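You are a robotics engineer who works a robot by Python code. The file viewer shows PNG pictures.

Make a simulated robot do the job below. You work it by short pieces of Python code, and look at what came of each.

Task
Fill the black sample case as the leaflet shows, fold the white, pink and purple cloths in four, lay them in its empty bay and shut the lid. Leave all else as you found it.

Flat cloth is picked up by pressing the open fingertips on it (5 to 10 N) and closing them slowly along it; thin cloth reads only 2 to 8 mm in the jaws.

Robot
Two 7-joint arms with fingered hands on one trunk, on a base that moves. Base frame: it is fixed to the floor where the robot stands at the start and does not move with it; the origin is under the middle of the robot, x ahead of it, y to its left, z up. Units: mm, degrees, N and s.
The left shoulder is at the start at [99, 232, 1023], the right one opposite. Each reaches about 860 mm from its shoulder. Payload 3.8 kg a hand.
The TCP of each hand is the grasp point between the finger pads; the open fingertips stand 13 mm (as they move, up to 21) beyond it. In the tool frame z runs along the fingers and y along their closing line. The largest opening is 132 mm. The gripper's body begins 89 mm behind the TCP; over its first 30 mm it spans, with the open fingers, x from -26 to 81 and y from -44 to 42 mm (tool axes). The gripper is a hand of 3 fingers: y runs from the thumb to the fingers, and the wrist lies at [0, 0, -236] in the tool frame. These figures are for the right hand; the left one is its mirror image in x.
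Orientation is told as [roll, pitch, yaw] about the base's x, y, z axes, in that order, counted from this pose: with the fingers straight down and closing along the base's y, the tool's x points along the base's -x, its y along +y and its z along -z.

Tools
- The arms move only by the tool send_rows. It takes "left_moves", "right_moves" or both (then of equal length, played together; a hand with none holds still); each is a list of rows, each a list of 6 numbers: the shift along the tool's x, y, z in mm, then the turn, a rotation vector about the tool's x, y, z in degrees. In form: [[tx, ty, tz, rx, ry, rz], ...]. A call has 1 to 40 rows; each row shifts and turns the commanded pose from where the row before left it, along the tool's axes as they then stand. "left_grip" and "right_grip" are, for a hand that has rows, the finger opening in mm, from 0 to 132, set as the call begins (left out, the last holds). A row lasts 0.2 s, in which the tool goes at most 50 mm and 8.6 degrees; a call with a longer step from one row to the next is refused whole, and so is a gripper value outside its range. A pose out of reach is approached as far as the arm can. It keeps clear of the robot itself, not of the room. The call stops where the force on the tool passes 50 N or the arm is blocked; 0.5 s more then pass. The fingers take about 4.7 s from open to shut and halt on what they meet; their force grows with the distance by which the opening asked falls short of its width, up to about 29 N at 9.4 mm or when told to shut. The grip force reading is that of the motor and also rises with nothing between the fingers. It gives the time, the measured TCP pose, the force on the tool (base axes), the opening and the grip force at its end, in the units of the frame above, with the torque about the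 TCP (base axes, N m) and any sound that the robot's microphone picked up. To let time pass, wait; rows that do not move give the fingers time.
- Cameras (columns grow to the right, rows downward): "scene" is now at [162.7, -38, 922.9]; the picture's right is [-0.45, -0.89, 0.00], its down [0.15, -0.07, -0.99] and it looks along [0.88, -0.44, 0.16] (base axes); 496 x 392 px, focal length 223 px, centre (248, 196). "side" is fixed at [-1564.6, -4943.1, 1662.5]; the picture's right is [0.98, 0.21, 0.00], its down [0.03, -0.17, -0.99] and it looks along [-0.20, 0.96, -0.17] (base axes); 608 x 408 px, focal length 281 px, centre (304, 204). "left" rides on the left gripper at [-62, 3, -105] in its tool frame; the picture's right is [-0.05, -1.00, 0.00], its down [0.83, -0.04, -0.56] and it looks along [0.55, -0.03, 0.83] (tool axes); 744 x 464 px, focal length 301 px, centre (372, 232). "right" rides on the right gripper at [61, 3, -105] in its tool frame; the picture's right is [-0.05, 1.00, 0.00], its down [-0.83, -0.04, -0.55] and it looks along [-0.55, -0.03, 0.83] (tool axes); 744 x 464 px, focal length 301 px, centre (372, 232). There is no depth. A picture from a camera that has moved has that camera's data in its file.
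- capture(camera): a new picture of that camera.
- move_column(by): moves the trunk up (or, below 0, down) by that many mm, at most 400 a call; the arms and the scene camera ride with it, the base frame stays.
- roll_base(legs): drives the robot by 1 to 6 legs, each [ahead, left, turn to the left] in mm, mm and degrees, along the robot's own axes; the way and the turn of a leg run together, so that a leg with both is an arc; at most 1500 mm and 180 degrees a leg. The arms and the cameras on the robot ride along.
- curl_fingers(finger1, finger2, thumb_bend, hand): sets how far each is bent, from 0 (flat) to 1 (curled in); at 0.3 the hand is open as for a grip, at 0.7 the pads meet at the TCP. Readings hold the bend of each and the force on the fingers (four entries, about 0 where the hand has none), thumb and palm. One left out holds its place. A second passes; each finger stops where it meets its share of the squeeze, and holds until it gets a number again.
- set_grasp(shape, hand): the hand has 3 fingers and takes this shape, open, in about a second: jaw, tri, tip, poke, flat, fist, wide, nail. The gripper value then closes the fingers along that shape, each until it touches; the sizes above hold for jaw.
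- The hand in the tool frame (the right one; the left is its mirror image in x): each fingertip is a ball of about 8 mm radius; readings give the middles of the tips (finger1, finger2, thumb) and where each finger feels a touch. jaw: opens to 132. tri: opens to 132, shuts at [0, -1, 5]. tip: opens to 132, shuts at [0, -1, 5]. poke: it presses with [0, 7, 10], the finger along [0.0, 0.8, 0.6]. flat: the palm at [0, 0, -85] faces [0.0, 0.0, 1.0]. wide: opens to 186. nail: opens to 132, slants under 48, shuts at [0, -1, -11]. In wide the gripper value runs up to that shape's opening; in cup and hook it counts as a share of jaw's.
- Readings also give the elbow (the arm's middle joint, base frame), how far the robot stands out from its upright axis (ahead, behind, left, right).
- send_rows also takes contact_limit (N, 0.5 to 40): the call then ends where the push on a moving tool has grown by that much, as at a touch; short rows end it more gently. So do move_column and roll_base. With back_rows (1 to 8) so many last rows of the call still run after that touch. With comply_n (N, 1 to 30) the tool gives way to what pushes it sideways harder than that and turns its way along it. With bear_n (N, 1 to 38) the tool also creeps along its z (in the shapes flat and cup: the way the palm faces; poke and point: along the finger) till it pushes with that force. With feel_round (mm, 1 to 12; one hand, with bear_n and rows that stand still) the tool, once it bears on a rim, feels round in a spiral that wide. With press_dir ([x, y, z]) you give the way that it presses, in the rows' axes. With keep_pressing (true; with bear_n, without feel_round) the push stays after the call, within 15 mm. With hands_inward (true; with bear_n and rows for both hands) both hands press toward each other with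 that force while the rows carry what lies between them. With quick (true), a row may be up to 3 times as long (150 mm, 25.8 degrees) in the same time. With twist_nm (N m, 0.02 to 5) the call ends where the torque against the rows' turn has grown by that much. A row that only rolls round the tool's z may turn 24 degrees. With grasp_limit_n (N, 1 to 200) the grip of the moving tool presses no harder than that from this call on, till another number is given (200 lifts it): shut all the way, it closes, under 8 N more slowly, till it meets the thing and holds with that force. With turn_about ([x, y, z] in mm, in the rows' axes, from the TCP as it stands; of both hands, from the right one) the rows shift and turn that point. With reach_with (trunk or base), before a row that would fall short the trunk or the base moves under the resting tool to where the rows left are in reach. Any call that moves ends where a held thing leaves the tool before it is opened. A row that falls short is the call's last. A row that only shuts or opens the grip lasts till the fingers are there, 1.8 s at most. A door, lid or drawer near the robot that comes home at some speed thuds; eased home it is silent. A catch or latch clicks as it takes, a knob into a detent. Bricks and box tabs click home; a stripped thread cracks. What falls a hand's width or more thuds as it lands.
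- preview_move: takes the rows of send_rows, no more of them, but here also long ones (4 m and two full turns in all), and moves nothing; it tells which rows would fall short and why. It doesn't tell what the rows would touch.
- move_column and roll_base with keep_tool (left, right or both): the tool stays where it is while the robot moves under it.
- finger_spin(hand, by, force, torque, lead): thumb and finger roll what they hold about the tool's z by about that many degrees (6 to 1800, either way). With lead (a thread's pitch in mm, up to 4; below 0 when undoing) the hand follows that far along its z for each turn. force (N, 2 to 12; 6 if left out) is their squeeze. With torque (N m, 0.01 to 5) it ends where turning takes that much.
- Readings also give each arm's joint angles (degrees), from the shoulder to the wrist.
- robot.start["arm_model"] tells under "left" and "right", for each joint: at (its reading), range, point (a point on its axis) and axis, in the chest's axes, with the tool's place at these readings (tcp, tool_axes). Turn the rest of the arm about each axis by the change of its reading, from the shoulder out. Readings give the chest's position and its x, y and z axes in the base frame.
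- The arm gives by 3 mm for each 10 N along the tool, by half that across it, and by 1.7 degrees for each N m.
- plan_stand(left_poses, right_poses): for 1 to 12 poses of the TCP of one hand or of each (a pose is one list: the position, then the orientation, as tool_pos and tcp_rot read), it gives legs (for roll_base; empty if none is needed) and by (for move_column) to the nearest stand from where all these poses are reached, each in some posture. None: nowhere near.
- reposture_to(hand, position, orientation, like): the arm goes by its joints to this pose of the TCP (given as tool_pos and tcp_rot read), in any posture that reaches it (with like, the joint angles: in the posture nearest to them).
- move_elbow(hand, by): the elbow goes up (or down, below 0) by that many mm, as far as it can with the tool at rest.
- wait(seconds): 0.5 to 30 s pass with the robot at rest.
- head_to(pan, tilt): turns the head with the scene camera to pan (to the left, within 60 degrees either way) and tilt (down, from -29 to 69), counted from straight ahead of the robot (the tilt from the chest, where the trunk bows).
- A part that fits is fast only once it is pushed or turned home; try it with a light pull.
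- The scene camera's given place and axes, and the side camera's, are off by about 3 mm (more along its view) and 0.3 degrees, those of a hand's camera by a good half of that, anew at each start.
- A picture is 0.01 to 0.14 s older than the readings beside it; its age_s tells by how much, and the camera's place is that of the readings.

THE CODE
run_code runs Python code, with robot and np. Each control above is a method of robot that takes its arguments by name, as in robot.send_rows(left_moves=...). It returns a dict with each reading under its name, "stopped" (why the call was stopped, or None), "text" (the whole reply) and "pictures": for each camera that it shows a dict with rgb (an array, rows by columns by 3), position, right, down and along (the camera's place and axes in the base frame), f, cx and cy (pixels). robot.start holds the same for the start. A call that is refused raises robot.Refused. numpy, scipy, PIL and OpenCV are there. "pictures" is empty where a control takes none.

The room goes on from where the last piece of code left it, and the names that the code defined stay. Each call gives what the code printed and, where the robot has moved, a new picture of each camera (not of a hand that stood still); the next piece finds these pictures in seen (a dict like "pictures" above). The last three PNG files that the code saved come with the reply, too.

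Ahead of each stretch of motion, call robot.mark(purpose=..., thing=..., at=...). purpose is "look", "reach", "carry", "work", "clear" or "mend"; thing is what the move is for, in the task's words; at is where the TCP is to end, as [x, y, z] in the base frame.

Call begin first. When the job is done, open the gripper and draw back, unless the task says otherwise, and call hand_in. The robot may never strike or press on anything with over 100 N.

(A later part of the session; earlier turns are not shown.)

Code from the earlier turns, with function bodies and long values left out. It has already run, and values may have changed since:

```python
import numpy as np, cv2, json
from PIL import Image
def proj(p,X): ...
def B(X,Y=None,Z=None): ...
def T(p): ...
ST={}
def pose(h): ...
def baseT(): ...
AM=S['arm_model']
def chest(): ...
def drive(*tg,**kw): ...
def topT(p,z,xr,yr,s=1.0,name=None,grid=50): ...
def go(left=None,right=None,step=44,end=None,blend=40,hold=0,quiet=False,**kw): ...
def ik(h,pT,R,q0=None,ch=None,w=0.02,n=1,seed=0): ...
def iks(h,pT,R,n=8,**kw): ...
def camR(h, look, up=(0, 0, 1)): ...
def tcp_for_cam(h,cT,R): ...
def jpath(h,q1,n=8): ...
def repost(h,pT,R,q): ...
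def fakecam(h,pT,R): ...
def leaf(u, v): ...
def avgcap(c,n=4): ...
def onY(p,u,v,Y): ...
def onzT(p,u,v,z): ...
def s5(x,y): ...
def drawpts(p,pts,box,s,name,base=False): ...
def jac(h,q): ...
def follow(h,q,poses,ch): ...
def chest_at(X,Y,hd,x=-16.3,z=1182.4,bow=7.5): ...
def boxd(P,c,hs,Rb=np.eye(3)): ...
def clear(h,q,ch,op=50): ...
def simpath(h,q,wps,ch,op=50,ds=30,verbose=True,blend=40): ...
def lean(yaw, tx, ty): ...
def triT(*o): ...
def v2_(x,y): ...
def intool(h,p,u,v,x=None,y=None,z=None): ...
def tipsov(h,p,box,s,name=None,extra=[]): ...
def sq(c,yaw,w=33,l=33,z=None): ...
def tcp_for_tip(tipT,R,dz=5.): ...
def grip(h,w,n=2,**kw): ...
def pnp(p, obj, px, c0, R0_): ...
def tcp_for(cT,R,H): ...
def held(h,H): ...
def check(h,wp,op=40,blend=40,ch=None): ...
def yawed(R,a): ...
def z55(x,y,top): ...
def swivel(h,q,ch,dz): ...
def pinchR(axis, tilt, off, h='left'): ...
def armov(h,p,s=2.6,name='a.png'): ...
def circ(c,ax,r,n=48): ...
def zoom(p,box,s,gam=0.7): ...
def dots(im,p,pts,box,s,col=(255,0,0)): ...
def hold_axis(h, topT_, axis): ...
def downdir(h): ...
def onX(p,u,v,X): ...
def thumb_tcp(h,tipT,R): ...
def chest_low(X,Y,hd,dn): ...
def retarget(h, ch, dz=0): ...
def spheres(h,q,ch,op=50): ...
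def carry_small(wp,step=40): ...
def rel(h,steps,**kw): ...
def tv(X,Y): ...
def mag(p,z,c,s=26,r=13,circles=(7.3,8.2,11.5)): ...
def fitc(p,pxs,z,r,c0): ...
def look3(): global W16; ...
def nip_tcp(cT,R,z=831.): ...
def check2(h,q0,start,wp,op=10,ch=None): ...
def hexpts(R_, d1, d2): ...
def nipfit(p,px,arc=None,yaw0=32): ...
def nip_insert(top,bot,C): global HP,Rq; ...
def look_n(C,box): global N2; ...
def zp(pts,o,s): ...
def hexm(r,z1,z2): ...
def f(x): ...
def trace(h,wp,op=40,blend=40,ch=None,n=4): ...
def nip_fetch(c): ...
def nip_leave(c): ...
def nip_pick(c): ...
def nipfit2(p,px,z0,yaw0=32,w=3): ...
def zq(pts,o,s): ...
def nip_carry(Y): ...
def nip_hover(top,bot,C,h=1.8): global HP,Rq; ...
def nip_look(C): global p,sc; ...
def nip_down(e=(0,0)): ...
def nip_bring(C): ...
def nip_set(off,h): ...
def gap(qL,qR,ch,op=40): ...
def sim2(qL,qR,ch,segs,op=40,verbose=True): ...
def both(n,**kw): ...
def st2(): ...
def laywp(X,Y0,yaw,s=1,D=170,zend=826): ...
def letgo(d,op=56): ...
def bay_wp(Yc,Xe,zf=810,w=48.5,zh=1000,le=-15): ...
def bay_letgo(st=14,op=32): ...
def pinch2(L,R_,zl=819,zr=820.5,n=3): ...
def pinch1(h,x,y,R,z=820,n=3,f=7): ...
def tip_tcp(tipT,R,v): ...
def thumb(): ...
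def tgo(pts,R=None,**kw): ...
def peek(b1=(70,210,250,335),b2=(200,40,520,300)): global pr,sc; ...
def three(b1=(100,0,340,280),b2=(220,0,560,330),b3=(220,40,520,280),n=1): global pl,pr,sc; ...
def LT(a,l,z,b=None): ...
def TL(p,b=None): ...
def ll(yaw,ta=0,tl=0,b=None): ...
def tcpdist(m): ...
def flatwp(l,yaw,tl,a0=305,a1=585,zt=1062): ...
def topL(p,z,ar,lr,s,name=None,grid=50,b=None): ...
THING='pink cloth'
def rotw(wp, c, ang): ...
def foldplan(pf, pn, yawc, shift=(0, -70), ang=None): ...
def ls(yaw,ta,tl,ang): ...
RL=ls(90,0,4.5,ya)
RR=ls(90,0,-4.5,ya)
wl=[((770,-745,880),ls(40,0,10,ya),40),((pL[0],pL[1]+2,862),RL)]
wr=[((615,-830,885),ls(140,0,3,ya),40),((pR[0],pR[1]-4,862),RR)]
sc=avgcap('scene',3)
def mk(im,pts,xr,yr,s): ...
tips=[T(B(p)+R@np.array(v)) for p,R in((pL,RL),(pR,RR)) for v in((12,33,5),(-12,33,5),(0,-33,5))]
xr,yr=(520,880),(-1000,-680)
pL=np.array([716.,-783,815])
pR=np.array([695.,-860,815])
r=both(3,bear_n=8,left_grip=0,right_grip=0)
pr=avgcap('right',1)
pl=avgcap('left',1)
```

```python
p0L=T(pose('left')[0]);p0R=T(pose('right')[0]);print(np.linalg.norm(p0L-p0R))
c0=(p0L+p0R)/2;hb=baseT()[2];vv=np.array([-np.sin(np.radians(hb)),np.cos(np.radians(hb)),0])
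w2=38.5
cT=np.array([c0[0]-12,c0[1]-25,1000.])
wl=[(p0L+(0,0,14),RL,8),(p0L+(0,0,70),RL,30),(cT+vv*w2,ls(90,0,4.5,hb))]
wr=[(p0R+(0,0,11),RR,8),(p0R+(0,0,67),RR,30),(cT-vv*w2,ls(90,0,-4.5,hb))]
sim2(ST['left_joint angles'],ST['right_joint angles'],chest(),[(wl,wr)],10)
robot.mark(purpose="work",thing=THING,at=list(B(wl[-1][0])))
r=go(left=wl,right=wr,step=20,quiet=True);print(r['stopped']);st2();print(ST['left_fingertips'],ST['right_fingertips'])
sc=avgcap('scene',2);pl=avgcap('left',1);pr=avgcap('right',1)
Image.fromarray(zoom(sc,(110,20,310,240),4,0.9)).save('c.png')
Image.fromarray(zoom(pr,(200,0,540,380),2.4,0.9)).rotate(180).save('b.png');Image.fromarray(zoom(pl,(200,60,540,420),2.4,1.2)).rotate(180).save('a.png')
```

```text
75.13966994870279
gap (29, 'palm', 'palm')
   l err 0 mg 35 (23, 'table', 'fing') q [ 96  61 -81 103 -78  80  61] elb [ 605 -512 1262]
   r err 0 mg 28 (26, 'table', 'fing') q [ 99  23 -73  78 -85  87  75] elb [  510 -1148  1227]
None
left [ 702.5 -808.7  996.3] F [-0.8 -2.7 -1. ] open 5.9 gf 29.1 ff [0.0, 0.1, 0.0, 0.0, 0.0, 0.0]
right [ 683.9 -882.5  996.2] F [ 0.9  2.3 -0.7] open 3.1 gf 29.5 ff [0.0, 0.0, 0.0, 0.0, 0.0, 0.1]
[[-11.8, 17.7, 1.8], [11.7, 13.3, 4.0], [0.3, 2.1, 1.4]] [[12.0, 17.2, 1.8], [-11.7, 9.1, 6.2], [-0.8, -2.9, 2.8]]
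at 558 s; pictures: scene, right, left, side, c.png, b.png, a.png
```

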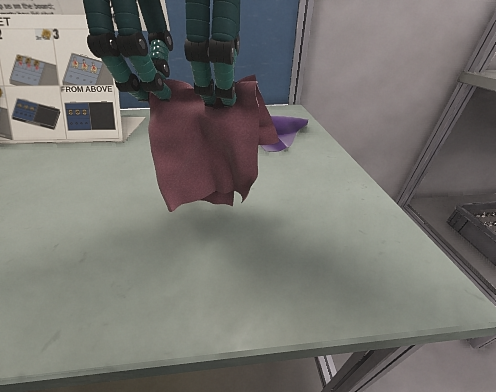

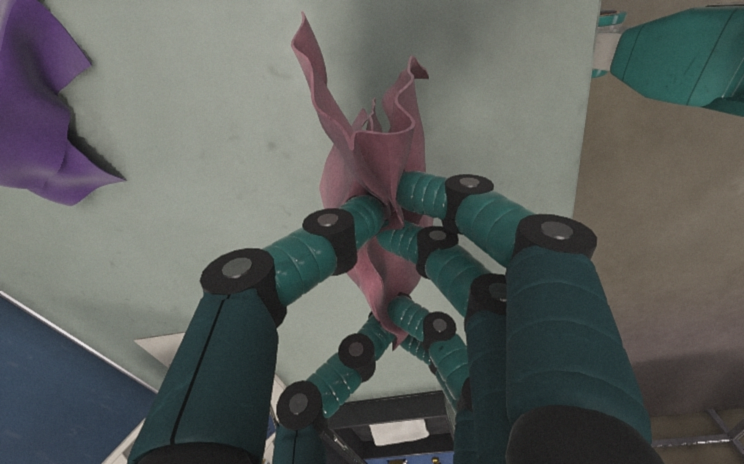

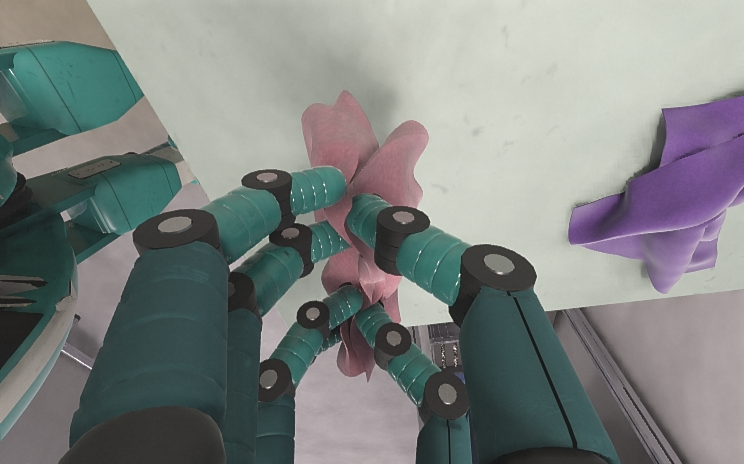

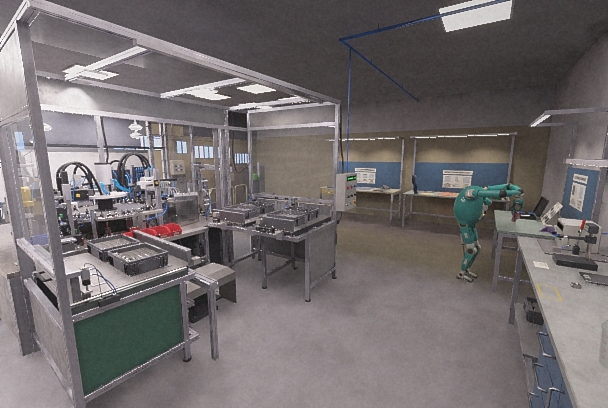

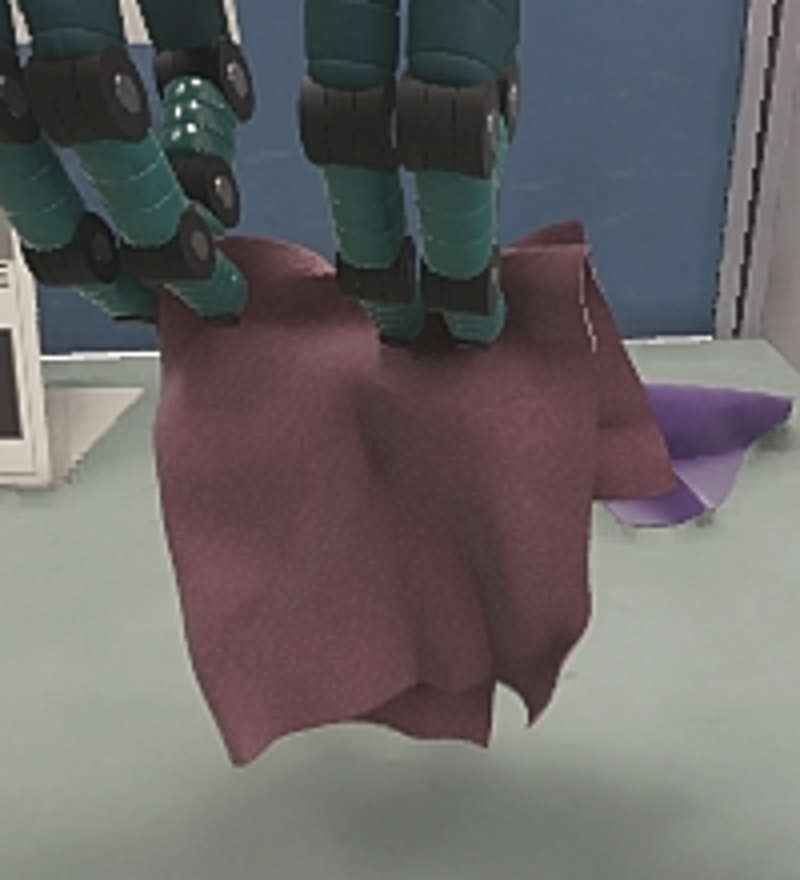

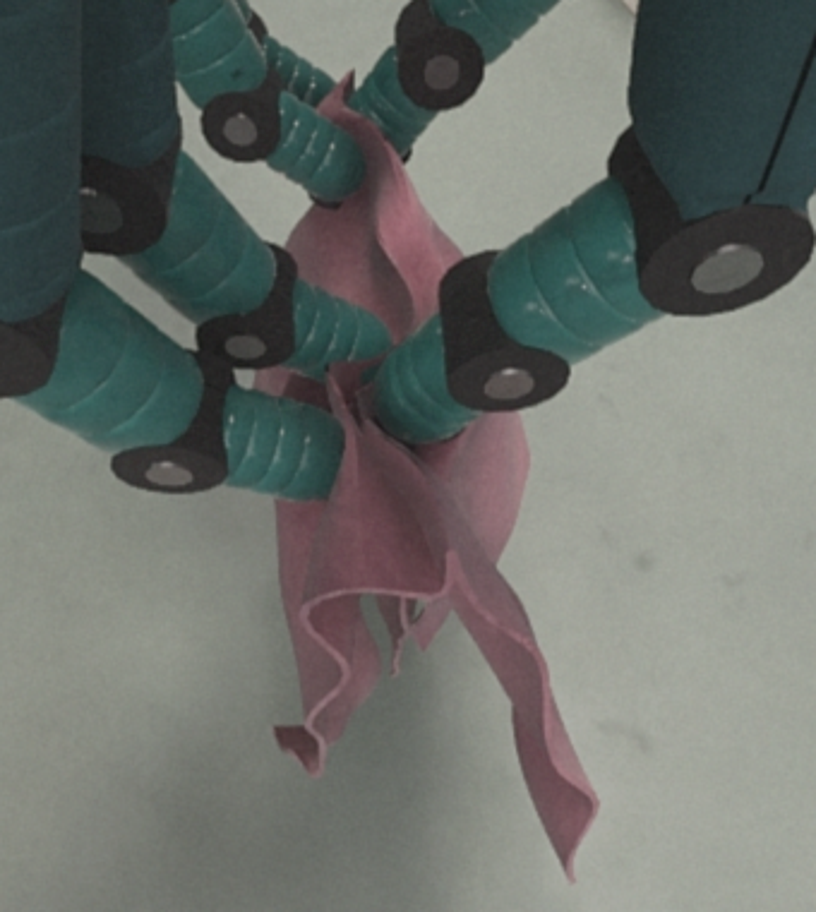

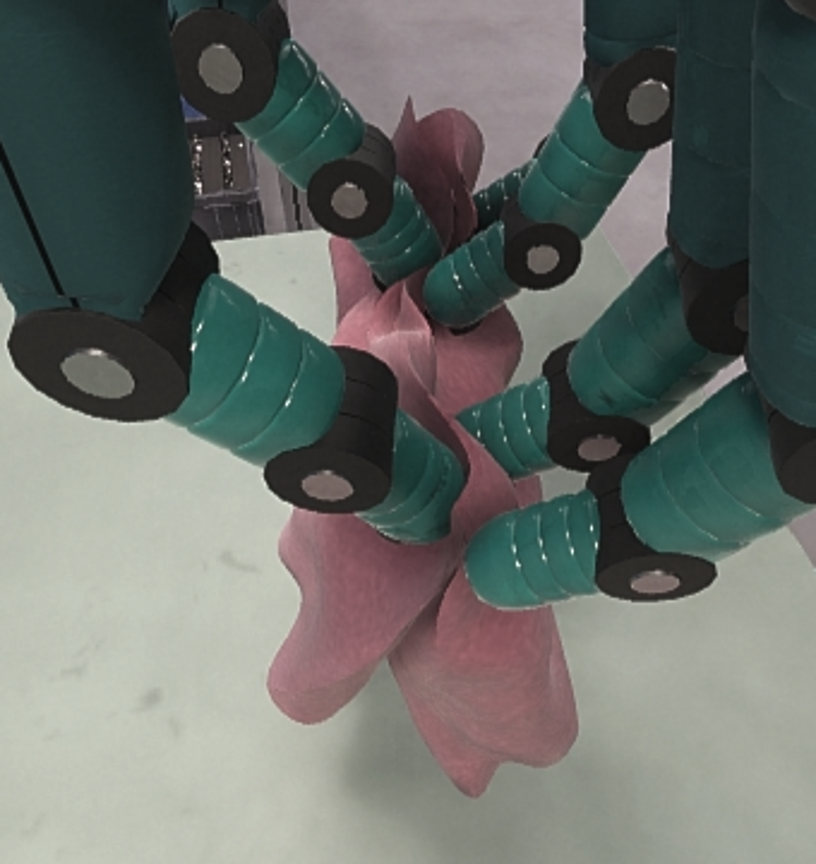

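```python
def rz(u,v,box,s,H,W): return (box[0]+(W-u)/s,box[1]+(H-v)/s)
print('near left',triT((sc,110+240/4,20+765/4),(pl,)+rz(475,795,(200,60),2.4,864,816)))
print('near right ear',triT((sc,110+530/4,20+725/4),(pr,)+rz(315,772,(200,0),2.4,912,816)))
print('far flare',triT((sc,110+675/4,20+492/4),(pr,)+rz(571,880,(200,0),2.4,912,816)))
def bay_wp2(Yc,Xe,zf,w,tl,zh=1008,le=-15):
    out=[]
    for s in(1,-1):
        Y=Yc+s*w;zt=zf+122
        out.append([((Xe-10,Y,zh+4),lean(90,-8,s*tl),40),((Xe+70,Y,zh),lean(90,-19,s*tl),40),((Xe+126,Y,zt+26),lean(90,-28,s*tl),14),((Xe+116,Y,zt-6),lean(90,-28,s*tl),20),((Xe+56,Y,zf+56),lean(90,-21,s*tl),35),((Xe,Y,zf+23),lean(90,le,s*tl))])
    return out
for b in[(236,-215,0),(236,-195,0)]:
    wl,wr=bay_wp2(-148,775,822,37.5,4.5)
    sim2(ST['left_joint angles'],ST['right_joint angles'],chest_at(*b),[(wl[:3],wr[:3]),(wl[3:],wr[3:])],10)
```

```text
near left (array([ 680.8, -793.9,  835. ]), [0.2, 0.2])
near right ear (array([ 651.5, -905.8,  867.5]), [5.0, 5.0])
far flare (array([ 695.8, -953.4,  930.1]), [1.2, 1.2])
gap (26, 'palm', 'palm')
   l err 0 mg 36 (78, 'lid', 'fing') q [  96   41  -84   71 -103   61   57] elb [ 574  108 1219]
   r err 0 mg 29 (78, 'lid', 'fing') q [  98   19  -80   52 -106   65   59] elb [ 585 -418 1200]
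gap (26, 'palm', 'palm')
   l err 0 mg 54 (19, 'nest', 'fing') q [  86   44  -89   90 -105   60   69] elb [ 561  144 1173]
   r err 0 mg 42 (19, 'front', 'fing') q [  88   24  -84   74 -108   67   74] elb [ 582 -462 1146]
gap (26, 'palm', 'palm')
   l err 0 mg 35 (78, 'lid', 'fing') q [  96   38  -85   69 -103   61   58] elb [ 578  112 1219]
   r err 0 mg 29 (78, 'lid', 'fing') q [  97   23  -79   56 -107   66   59] elb [ 586 -419 1201]
gap (26, 'palm', 'palm')
   l err 0 mg 54 (19, 'nest', 'fing') q [  87   42  -89   88 -105   61   71] elb [ 567  148 1173]
   r err 0 mg 46 (19, 'front', 'fing') q [  87   27  -84   77 -108   67   73] elb [ 581 -461 1146]
at 558 s; pictures: none, as the robot has not moved
```

```python
def rayT(p,u,v):
    d=p['along']+p['right']*(u-p['cx'])/p['f']+p['down']*(v-p['cy'])/p['f'];return T(p['position']),T(d/np.linalg.norm(d))
for nm,(u,v) in dict(nl=(170,211.3),inner=(232,206.5),ear=(242.5,201),fartop=(279,143)).items():
    o,d=rayT(sc,u,v);print(nm,[ (o+d*(X-o[0])/d[0]).round() for X in(640,660,680,700)])
print(o)
sd=avgcap('side',4);Image.fromarray(zoom(sd,(490,180,560,250),11,0.9)).save('a.png')
print(proj(sd,B(np.array([700,-808,996.]))),proj(sd,B(np.array([700,-808,835.]))),proj(sd,B(np.array([700,-808,870.]))))
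```

```text
nl [array([ 640., -808.,  870.]), array([ 660., -801.,  853.]), array([ 680., -794.,  836.]), array([ 700., -787.,  818.])]
inner [array([ 640., -886.,  871.]), array([ 660., -886.,  854.]), array([ 680., -887.,  837.]), array([ 700., -887.,  820.])]
ear [array([ 640., -900.,  879.]), array([ 660., -901.,  863.]), array([ 680., -903.,  846.]), array([ 700., -904.,  830.])]
fartop [array([ 640., -941.,  956.]), array([ 660., -946.,  947.]), array([ 680., -951.,  937.]), array([ 700., -956.,  928.])]
[ 420.3 -883.9 1059. ]
[519.1 209.9] [517.4 222.4] [517.8 219.7]
at 558 s; pictures: a.png
```

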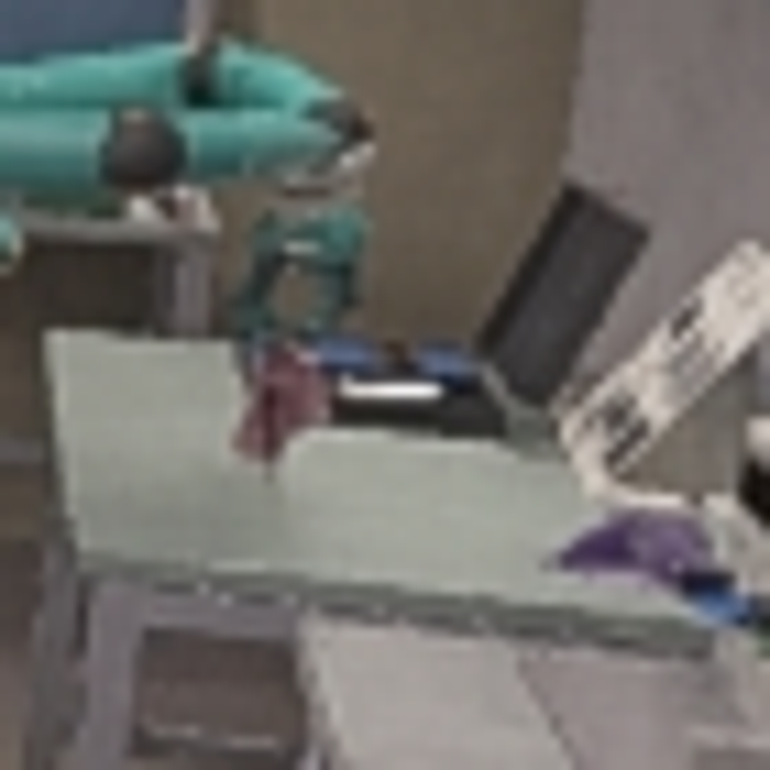

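```python
robot.mark(purpose="carry",thing=THING,at=list(B(np.array([772.,-110,848]))))
r=drive((234,-208,0));st2()
sc=avgcap('scene',2);pl=avgcap('left',1);pr=avgcap('right',1)
topT(pr,822,(650,1020),(-340,60),2.2,'b.png')
```

```text
stopped None base [ 236.4 -209.2    0.1] stands out [500.0, 280.0, 490.0, 310.0]
left [686.9 -55.3 996.2] F [-0.3 -3.  -0.7] open 5.9 gf 29.2 ff [0.1, 0.0, 0.0, 0.1, 0.1, 0.0]
right [ 686.4 -131.3  996. ] F [ 0.7  2.9 -0.5] open 1.6 gf 28.8 ff [0.1, 0.1, 0.0, 0.0, 0.0, 0.0]
at 565 s; pictures: scene, right, left, side, b.png
```

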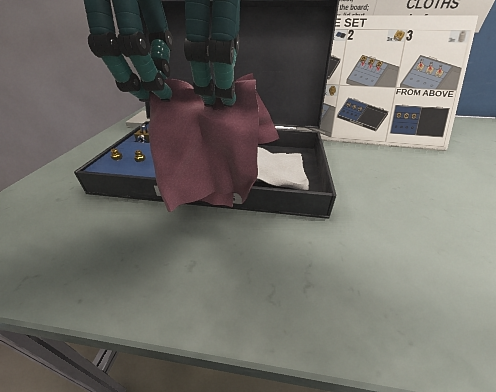

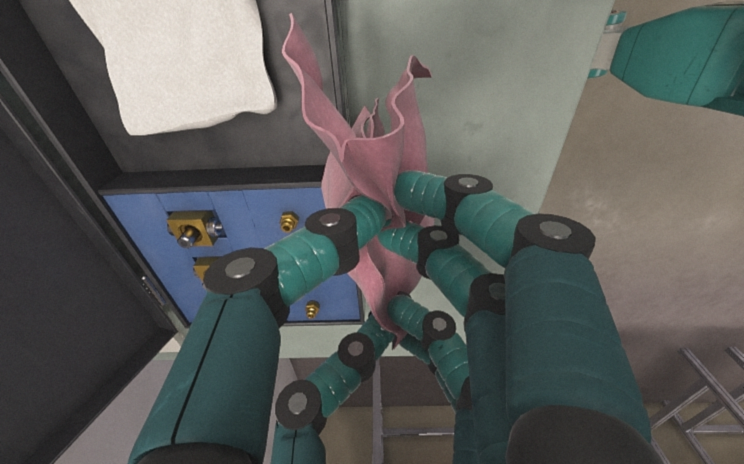

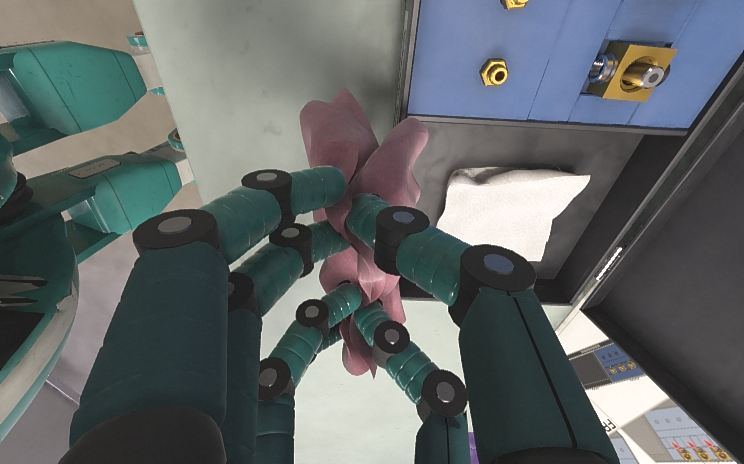

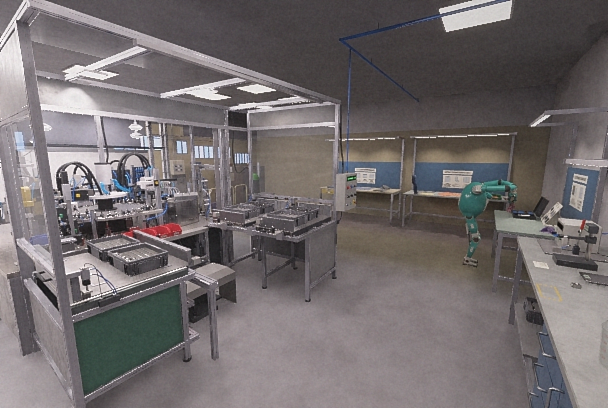

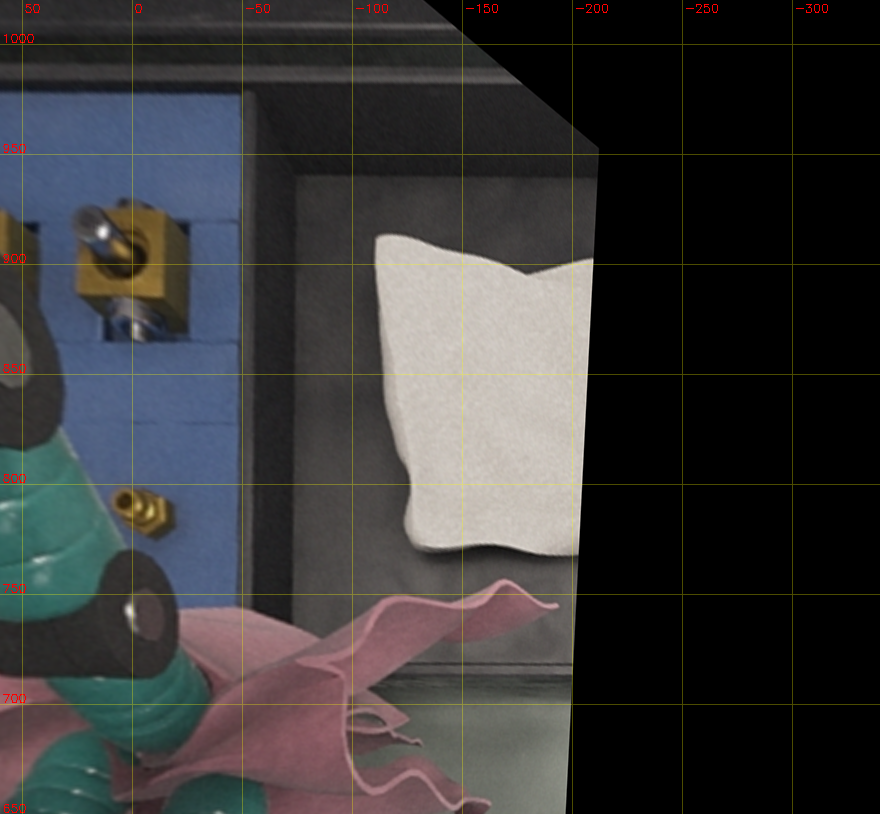

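```python
def bay3(Yc,w,tl,pts):
    return [[((x,Yc+s*w,z),lean(90,le,s*tl),bl) for x,z,le,bl in pts] for s in(1,-1)]
Yc,w2=-151,37.4
A=bay3(Yc,w2,4.5,[(745,1030,-8,40),(850,1028,-19,40),(922,1000,-28,14)])
Bw=bay3(Yc,w2,4.5,[(910,972,-28,14),(862,926,-25,30),(818,882,-20,30),(772,848,-15,10)])
sim2(ST['left_joint angles'],ST['right_joint angles'],chest(),[A,Bw],10)
r=go(left=A[0],right=A[1],step=26,quiet=True);print(r['stopped']);st2()
sc=avgcap('scene',2);pl=avgcap('left',1);pr=avgcap('right',1)
Image.fromarray(zoom(sc,(150,20,350,230),4,0.7)).save('c.png')
```

```text
gap (26, 'palm', 'palm')
   l err 0 mg 35 (67, 'lid', 'fing') q [ 97  36 -83  61 -98  62  50] elb [ 576   87 1230]
   r err 0 mg 29 (63, 'leaflet', 'fing') q [  99   16  -78   41 -103   66   50] elb [ 580 -394 1213]
gap (26, 'palm', 'palm')
   l err 0 mg 54 (16, 'front', 'fing') q [  86   43  -90   89 -105   60   70] elb [ 561  142 1177]
   r err 0 mg 41 (16, 'front', 'fing') q [  86   25  -84   76 -108   67   74] elb [ 580 -464 1151]
None
left [ 922.3 -113.4 1009.1] F [-0.1 -1.  -0.2] open 5.6 gf 28.9 ff [0.1, 0.0, 0.0, 0.1, 0.0, 0.1]
right [ 921.6 -188.2 1009.4] F [ 0.7  0.8 -1.5] open 1.2 gf 29.3 ff [0.0, 0.0, 0.1, 0.1, 0.0, 0.1]
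at 568 s; pictures: scene, right, left, side, c.png
```

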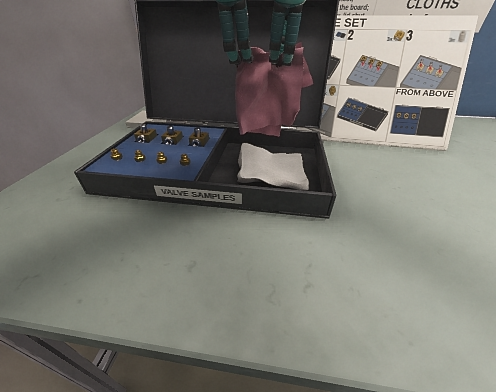

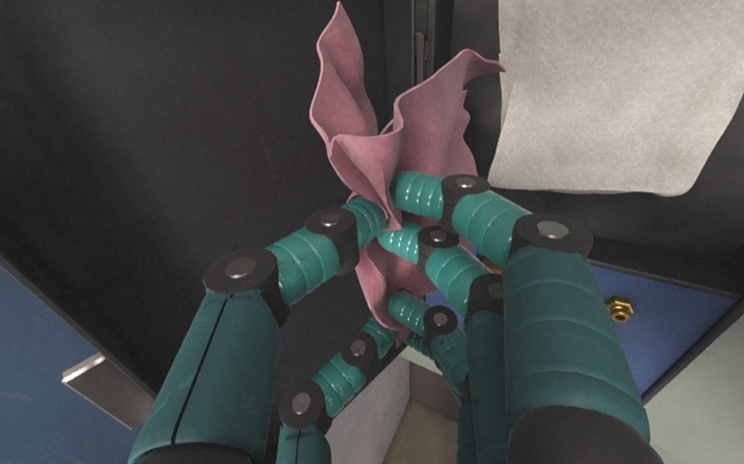

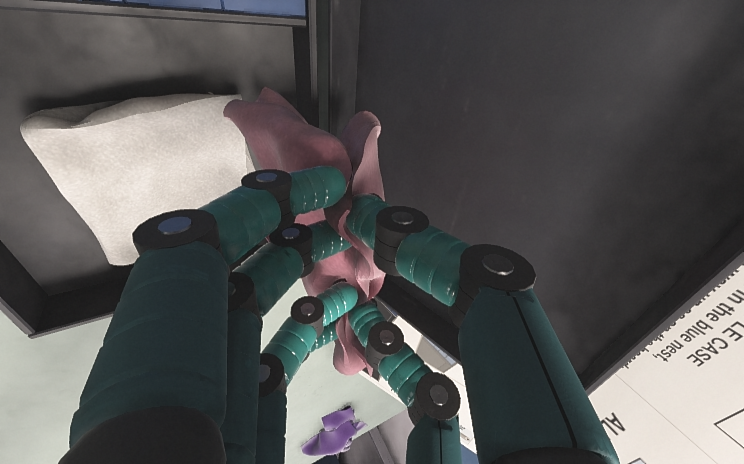

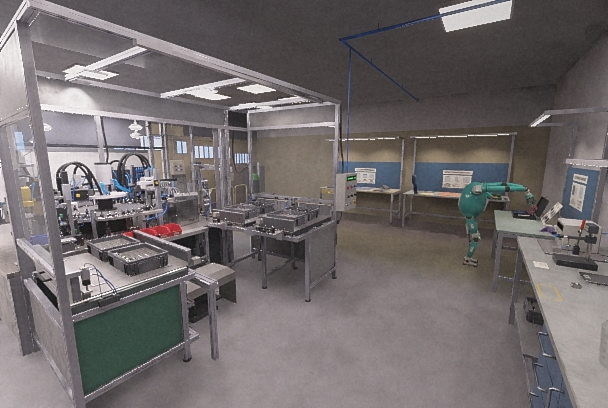

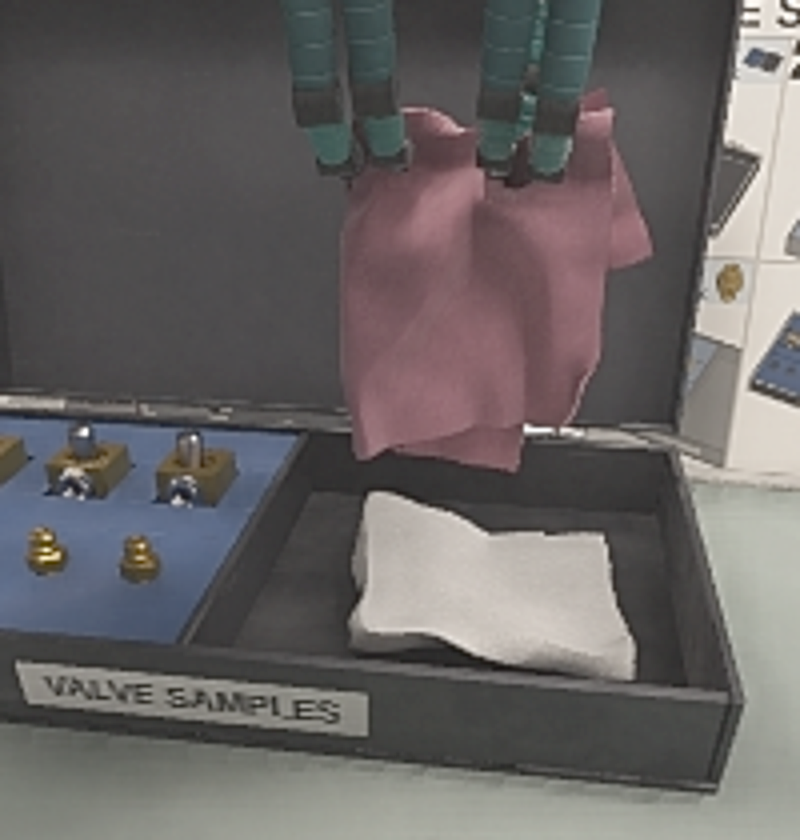

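```python
print('inner near',triT((sc,150+518/4,20+470/4),(pr,466,92)))
print('far top',triT((sc,150+652/4,20+257/4),(pr,338,2)))
for uv in[(225,110),(267,88)]: print('near left',triT((sc,150+360/4,20+460/4),(pl,)+uv))
print('white far left',triT((sc,150+372/4,20+492/4),(pr,490,188)))
print('white near left',triT((sc,150+362/4,20+632/4),(pr,686,194)))
Image.fromarray(zoom(pl,(200,60,420,220),4,0.7)).save('a.png');Image.fromarray(zoom(pr,(290,0,530,200),4,0.7)).save('b.png')
```

```text
inner near (array([ 926.8, -197.7,  848.8]), [2.6, 2.6])
far top (array([ 961. , -258.5,  955.4]), [1.6, 1.6])
near left (array([ 887. , -113.6,  864.9]), [1.2, 1.2])
near left (array([ 919.8, -105.9,  850.3]), [3.0, 3.0])
white far left (array([ 899.1, -117.2,  842.9]), [2.2, 2.2])
white near left (array([ 771.4, -132.3,  832.8]), [2.9, 2.9])
at 568 s; pictures: a.png, b.png
```

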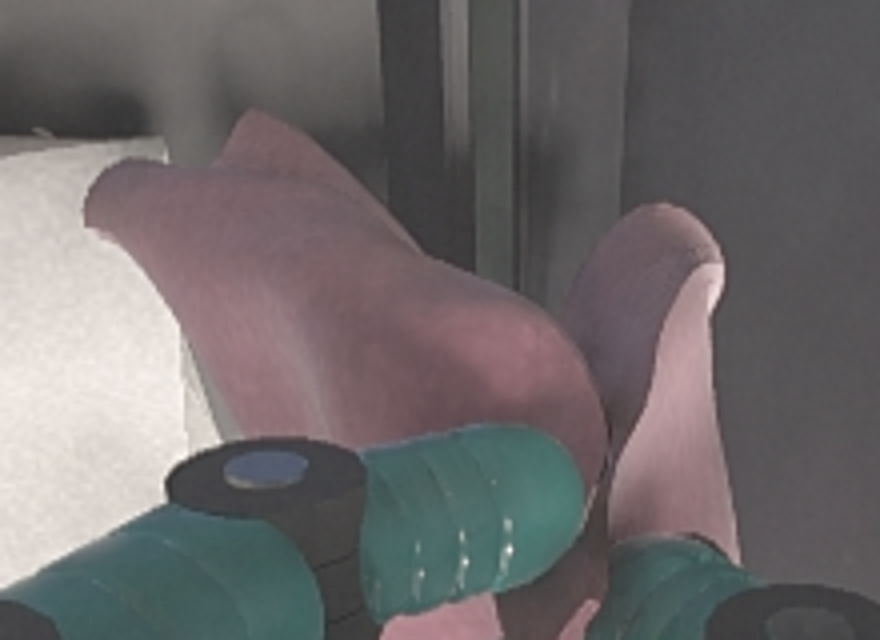

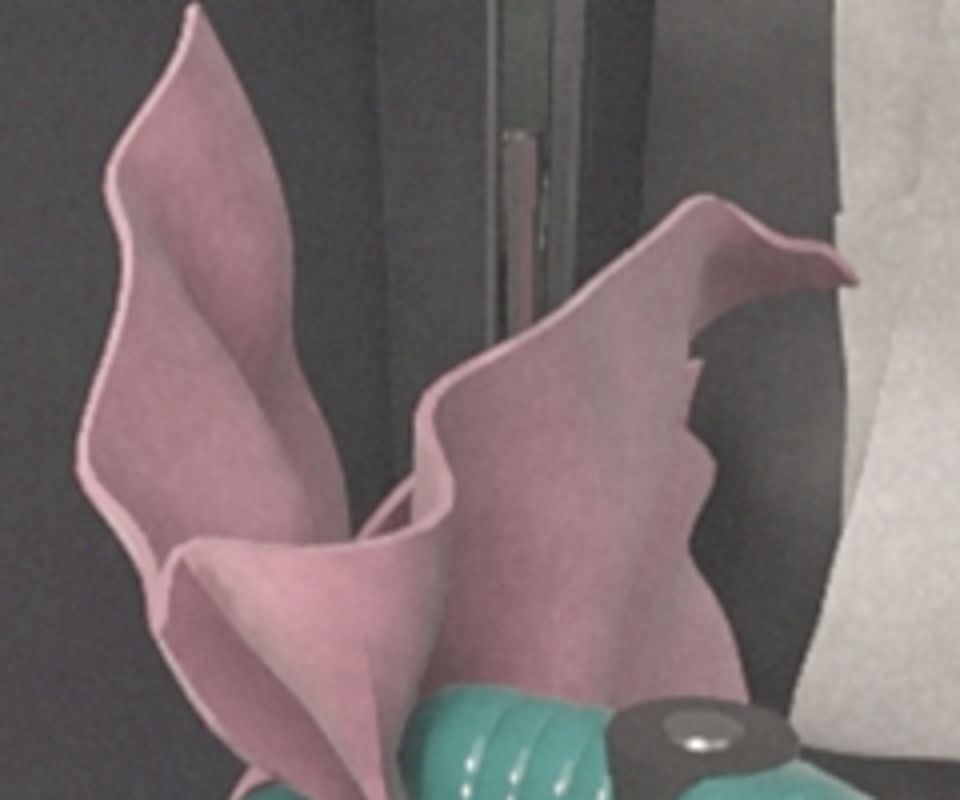

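```python
Wb=[[((x,y+s*w2,z),lean(90,le,s*4.5),bl) for x,y,z,le,bl in [(860,-160,1030,-21,40),(740,-185,1030,-8,40),(625,-200,1005,0,10)]] for s in(1,-1)]
sim2(ST['left_joint angles'],ST['right_joint angles'],chest(),[Wb],10)
robot.mark(purpose="mend",thing=THING,at=list(B(np.array([770.,-608,826]))))
r=go(left=Wb[0],right=Wb[1],step=34,quiet=True);print(r['stopped']);st2()
r=drive((230,-560,-10));BP=baseT();st2()
print(TL(T(pose('left')[0])),TL(T(pose('right')[0])))
```

```text
gap (26, 'palm', 'palm')
   l err 0 mg 34 (93, 'lid', 'fing') q [ 99  48 -78 110 -80  81  82] elb [ 554  146 1262]
   r err 0 mg 29 (84, 'leaflet', 'fing') q [ 95  44 -72 108 -83  86  84] elb [ 566 -549 1235]
None
left [ 625.9 -163.8 1004.2] F [-0.4  0.  -0.3] open 5.6 gf 28.8 ff [0.1, 0.0, 0.1, 0.1, 0.0, 0.1]
right [ 626.9 -236.2 1003.7] F [ 0.8  0.1 -0.7] open 0.9 gf 29.4 ff [0.0, 0.1, 0.1, 0.0, 0.1, 0.0]
stopped None base [ 230.4 -558.6  -10. ] stands out [440.0, 280.0, 410.0, 390.0]
left [ 621.6 -579.9 1004.2] F [-0.4 -0.3 -0.5] open 5.6 gf 29.2 ff [0.0, 0.1, 0.0, 0.0, 0.0, 0.1]
right [ 610.3 -651.3 1003.4] F [ 0.8 -0.1 -0.6] open 0.9 gf 29.3 ff [0.1, 0.0, 0.0, 0.0, 0.0, 0.0]
[ 388.9   47.  1004.2] [ 390.2  -25.3 1003.4]
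at 576 s; pictures: scene, right, left, side
```

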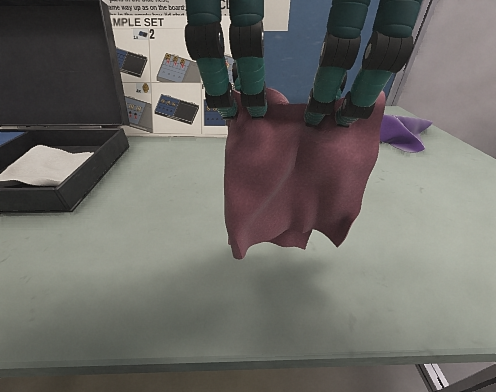

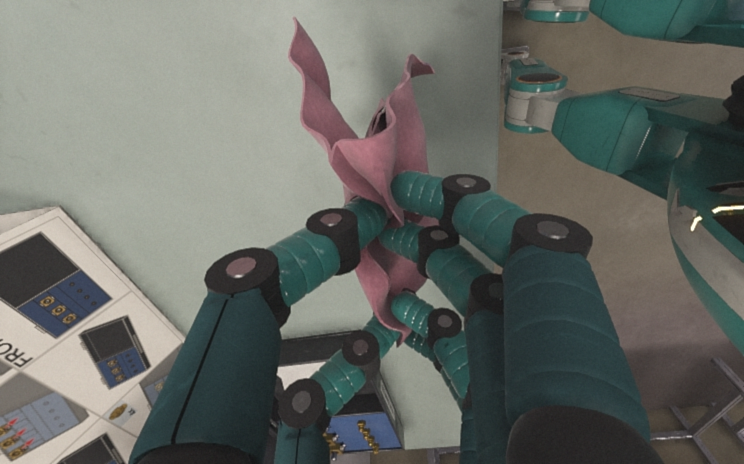

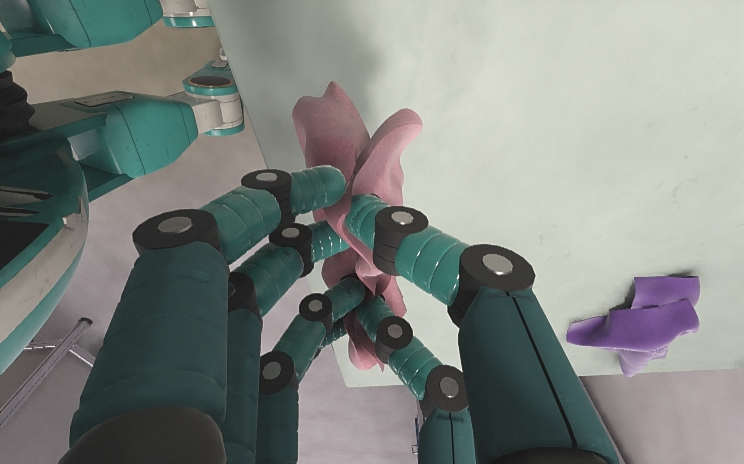

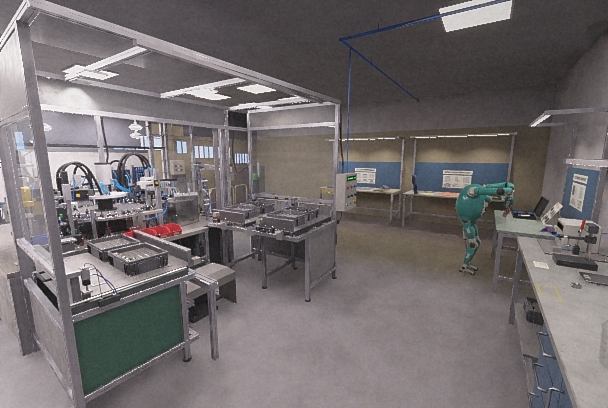

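```python
W=[[(LT(a,11+s*36.5,z),ll(90,le,s*4.5),bl) for a,z,le,bl in [(402,955,0,25),(472,886,0,40),(525,842,0,20),(552,828,0,10)]] for s in(1,-1)]
sim2(ST['left_joint angles'],ST['right_joint angles'],chest(),[W],10)
r=go(left=W[0],right=W[1],step=22,quiet=True);print(r['stopped']);st2()
d=(np.cos(np.radians(BP[2])),np.sin(np.radians(BP[2])),0)
robot.mark(purpose="clear",thing=THING,at=list(B(T(pose('left')[0])+np.array(d)*27+(0,0,30))))
r=letgo(d,op=50);print(r['stopped']);st2()
sc=avgcap('scene',3);pl=avgcap('left',2);pr=avgcap('right',2)
topL(sc,808,(330,680),(-180,170),2.4,'a.png');topL(pr,806,(330,680),(-180,170),2.4,'b.png')
```

```text
gap (26, 'palm', 'palm')
   l err 0 mg 36 (14, 'table', 'fing') q [ 85  25 -85  57 -86  71  48] elb [ 611 -361 1145]
   r err 0 mg 31 (14, 'table', 'fing') q [ 83  22 -79  54 -92  74  48] elb [ 522 -857 1131]
None
left [ 784.2 -608.5  837.4] F [-0.5 -0.3 -0.2] open 5.6 gf 29.5 ff [0.0, 0.0, 0.0, 0.0, 0.1, 0.1]
right [ 771.6 -680.1  837.8] F [ 0.6 -0.2 -0.8] open 0.9 gf 28.8 ff [0.0, 0.0, 0.1, 0.1, 0.0, 0.0]
None
left [ 810.3 -612.6  867.5] F [-0.3  0.6 -0.3] open 50.5 gf 0.1 ff [0.1, 0.1, 0.0, 0.1, 0.1, 0.0]
right [ 798.8 -684.7  867.6] F [ 0.5 -0.5 -0.9] open 50.8 gf 0.2 ff [0.0, 0.0, 0.0, 0.0, 0.0, 0.0]
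at 581 s; pictures: scene, right, left, side, a.png, b.png
```

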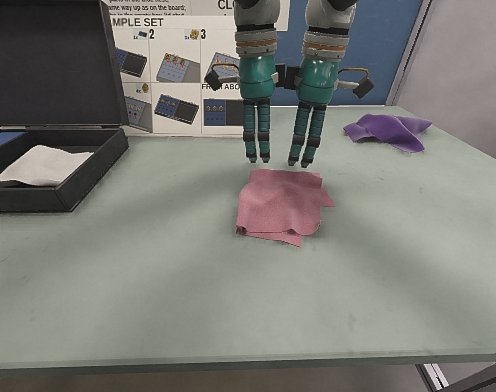

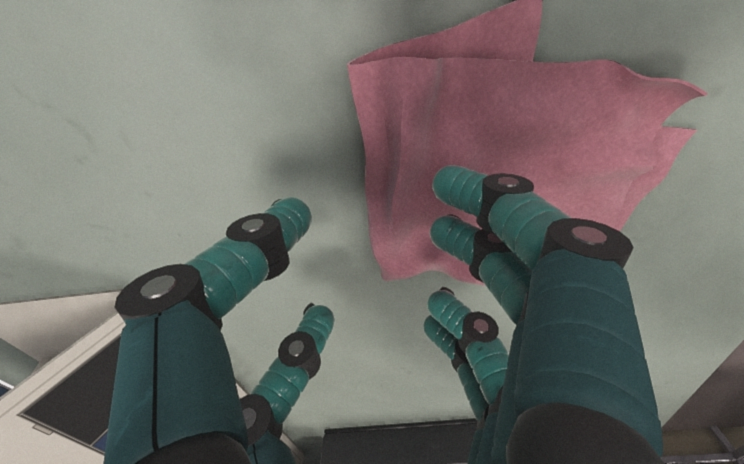

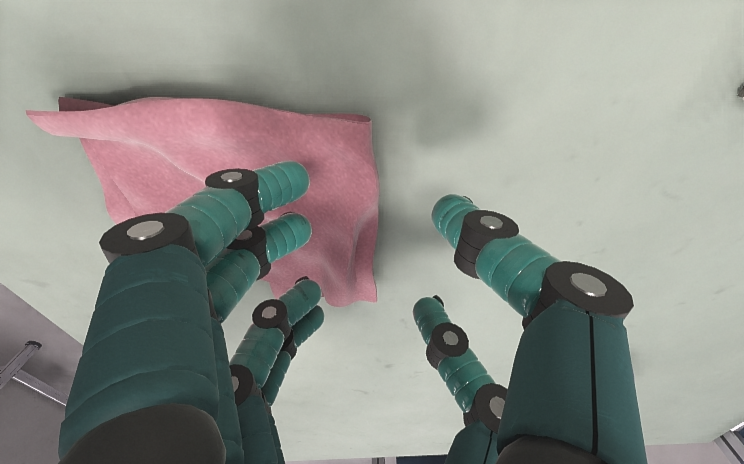

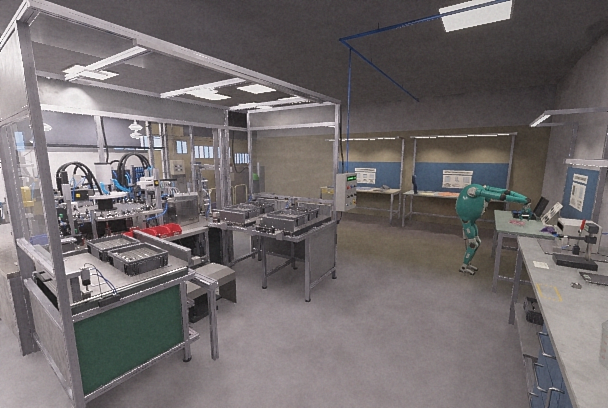

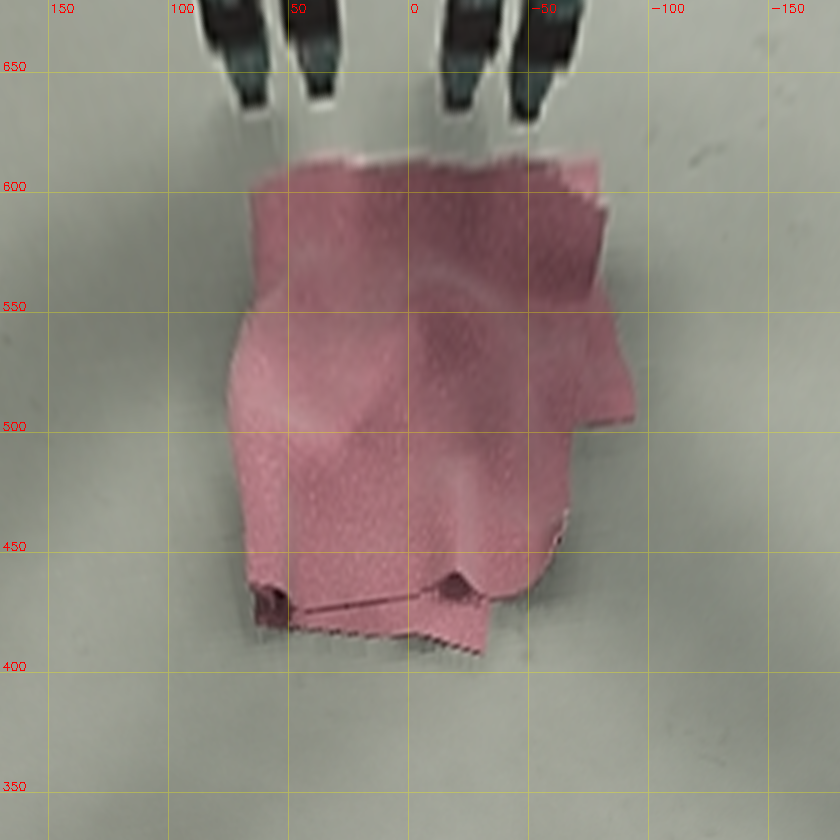

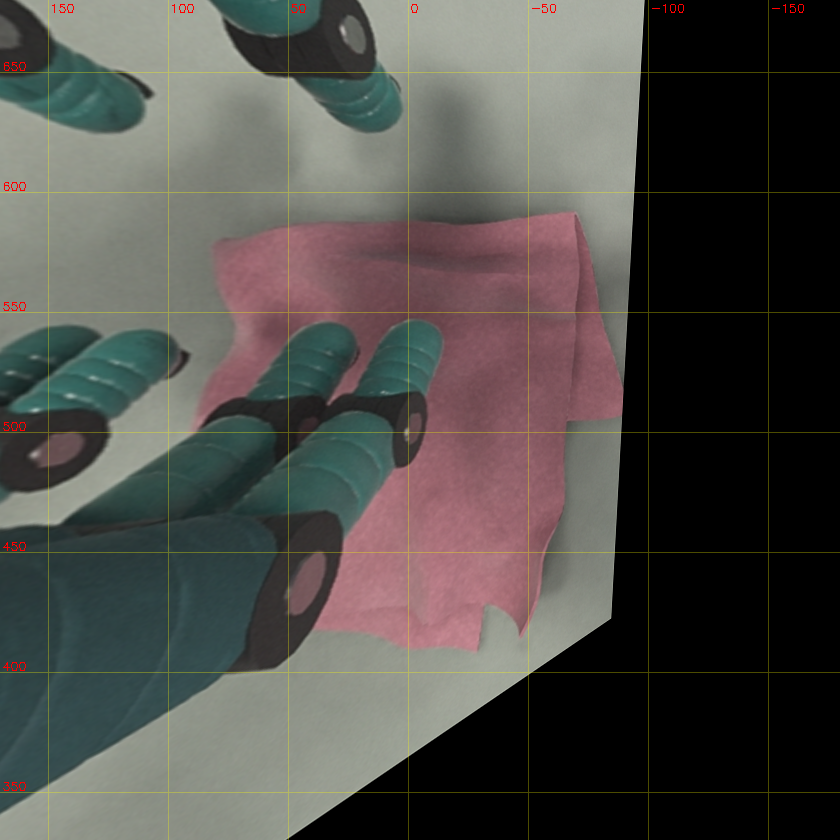

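```python
scA,prA=sc,pr
Image.fromarray(zoom(sc,(280,200,340,255),12,1)).save('a.png');Image.fromarray(zoom(pr,(590,40,730,160),6,1)).save('b.png')
```

```text
at 581 s; pictures: a.png, b.png
```

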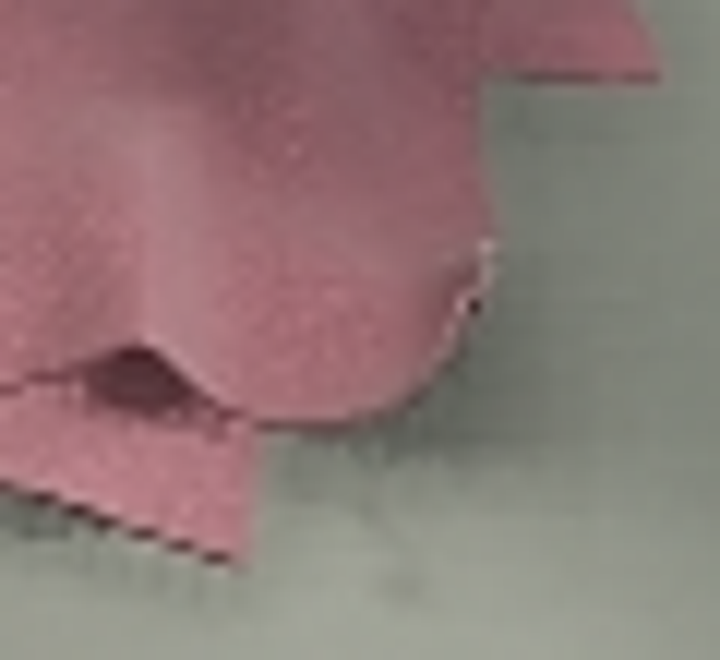

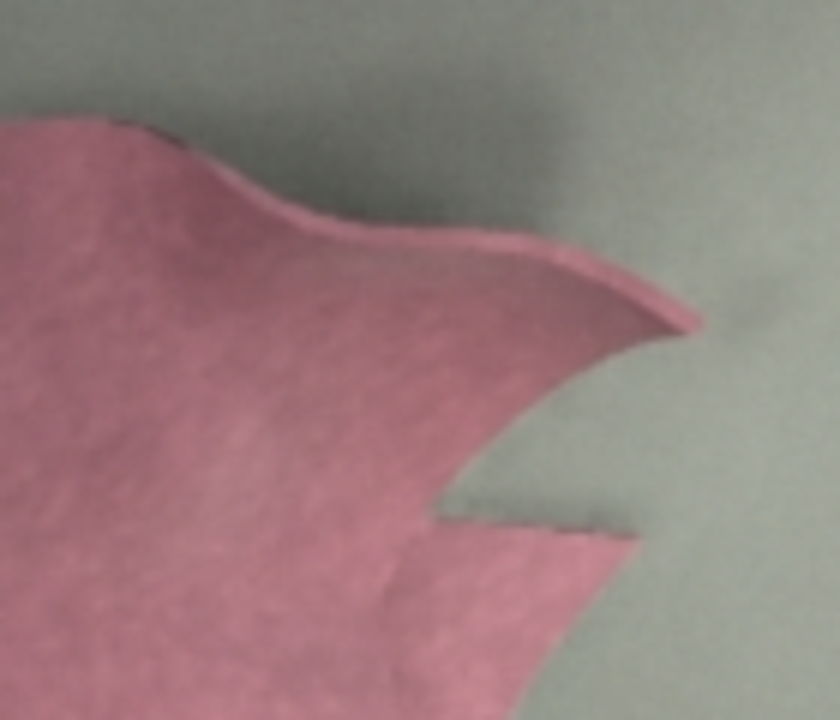

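```python
for uv in[(490,243),(470,300)]:
    X,e=triT((sc,280+uv[0]/12,200+uv[1]/12),(pr,590+700/6,40+325/6));print(TL(X),e)
X,e=triT((sc,280+245/12,200+562/12),(pr,590+640/6,40+540/6));print('B1',TL(X),e)
print(AM['right']['range'],AM['left']['range'])
```

```text
[441.2 -56.7 832.7] [1.8, 1.8]
[436.2 -54.9 827.7] [1.6, 1.6]
B1 [409.5 -30.4 807.1] [1.3, 1.3]
[[-66.0, 170.0], [-23.0, 147.0], [-147.0, 147.0], [2.0, 144.0], [-164.0, 164.0], [-115.0, 115.0], [-172.0, 172.0]] [[-66.0, 170.0], [-23.0, 147.0], [-147.0, 147.0], [2.0, 144.0], [-164.0, 164.0], [-115.0, 115.0], [-172.0, 172.0]]
at 581 s; pictures: none, as the robot has not moved
```

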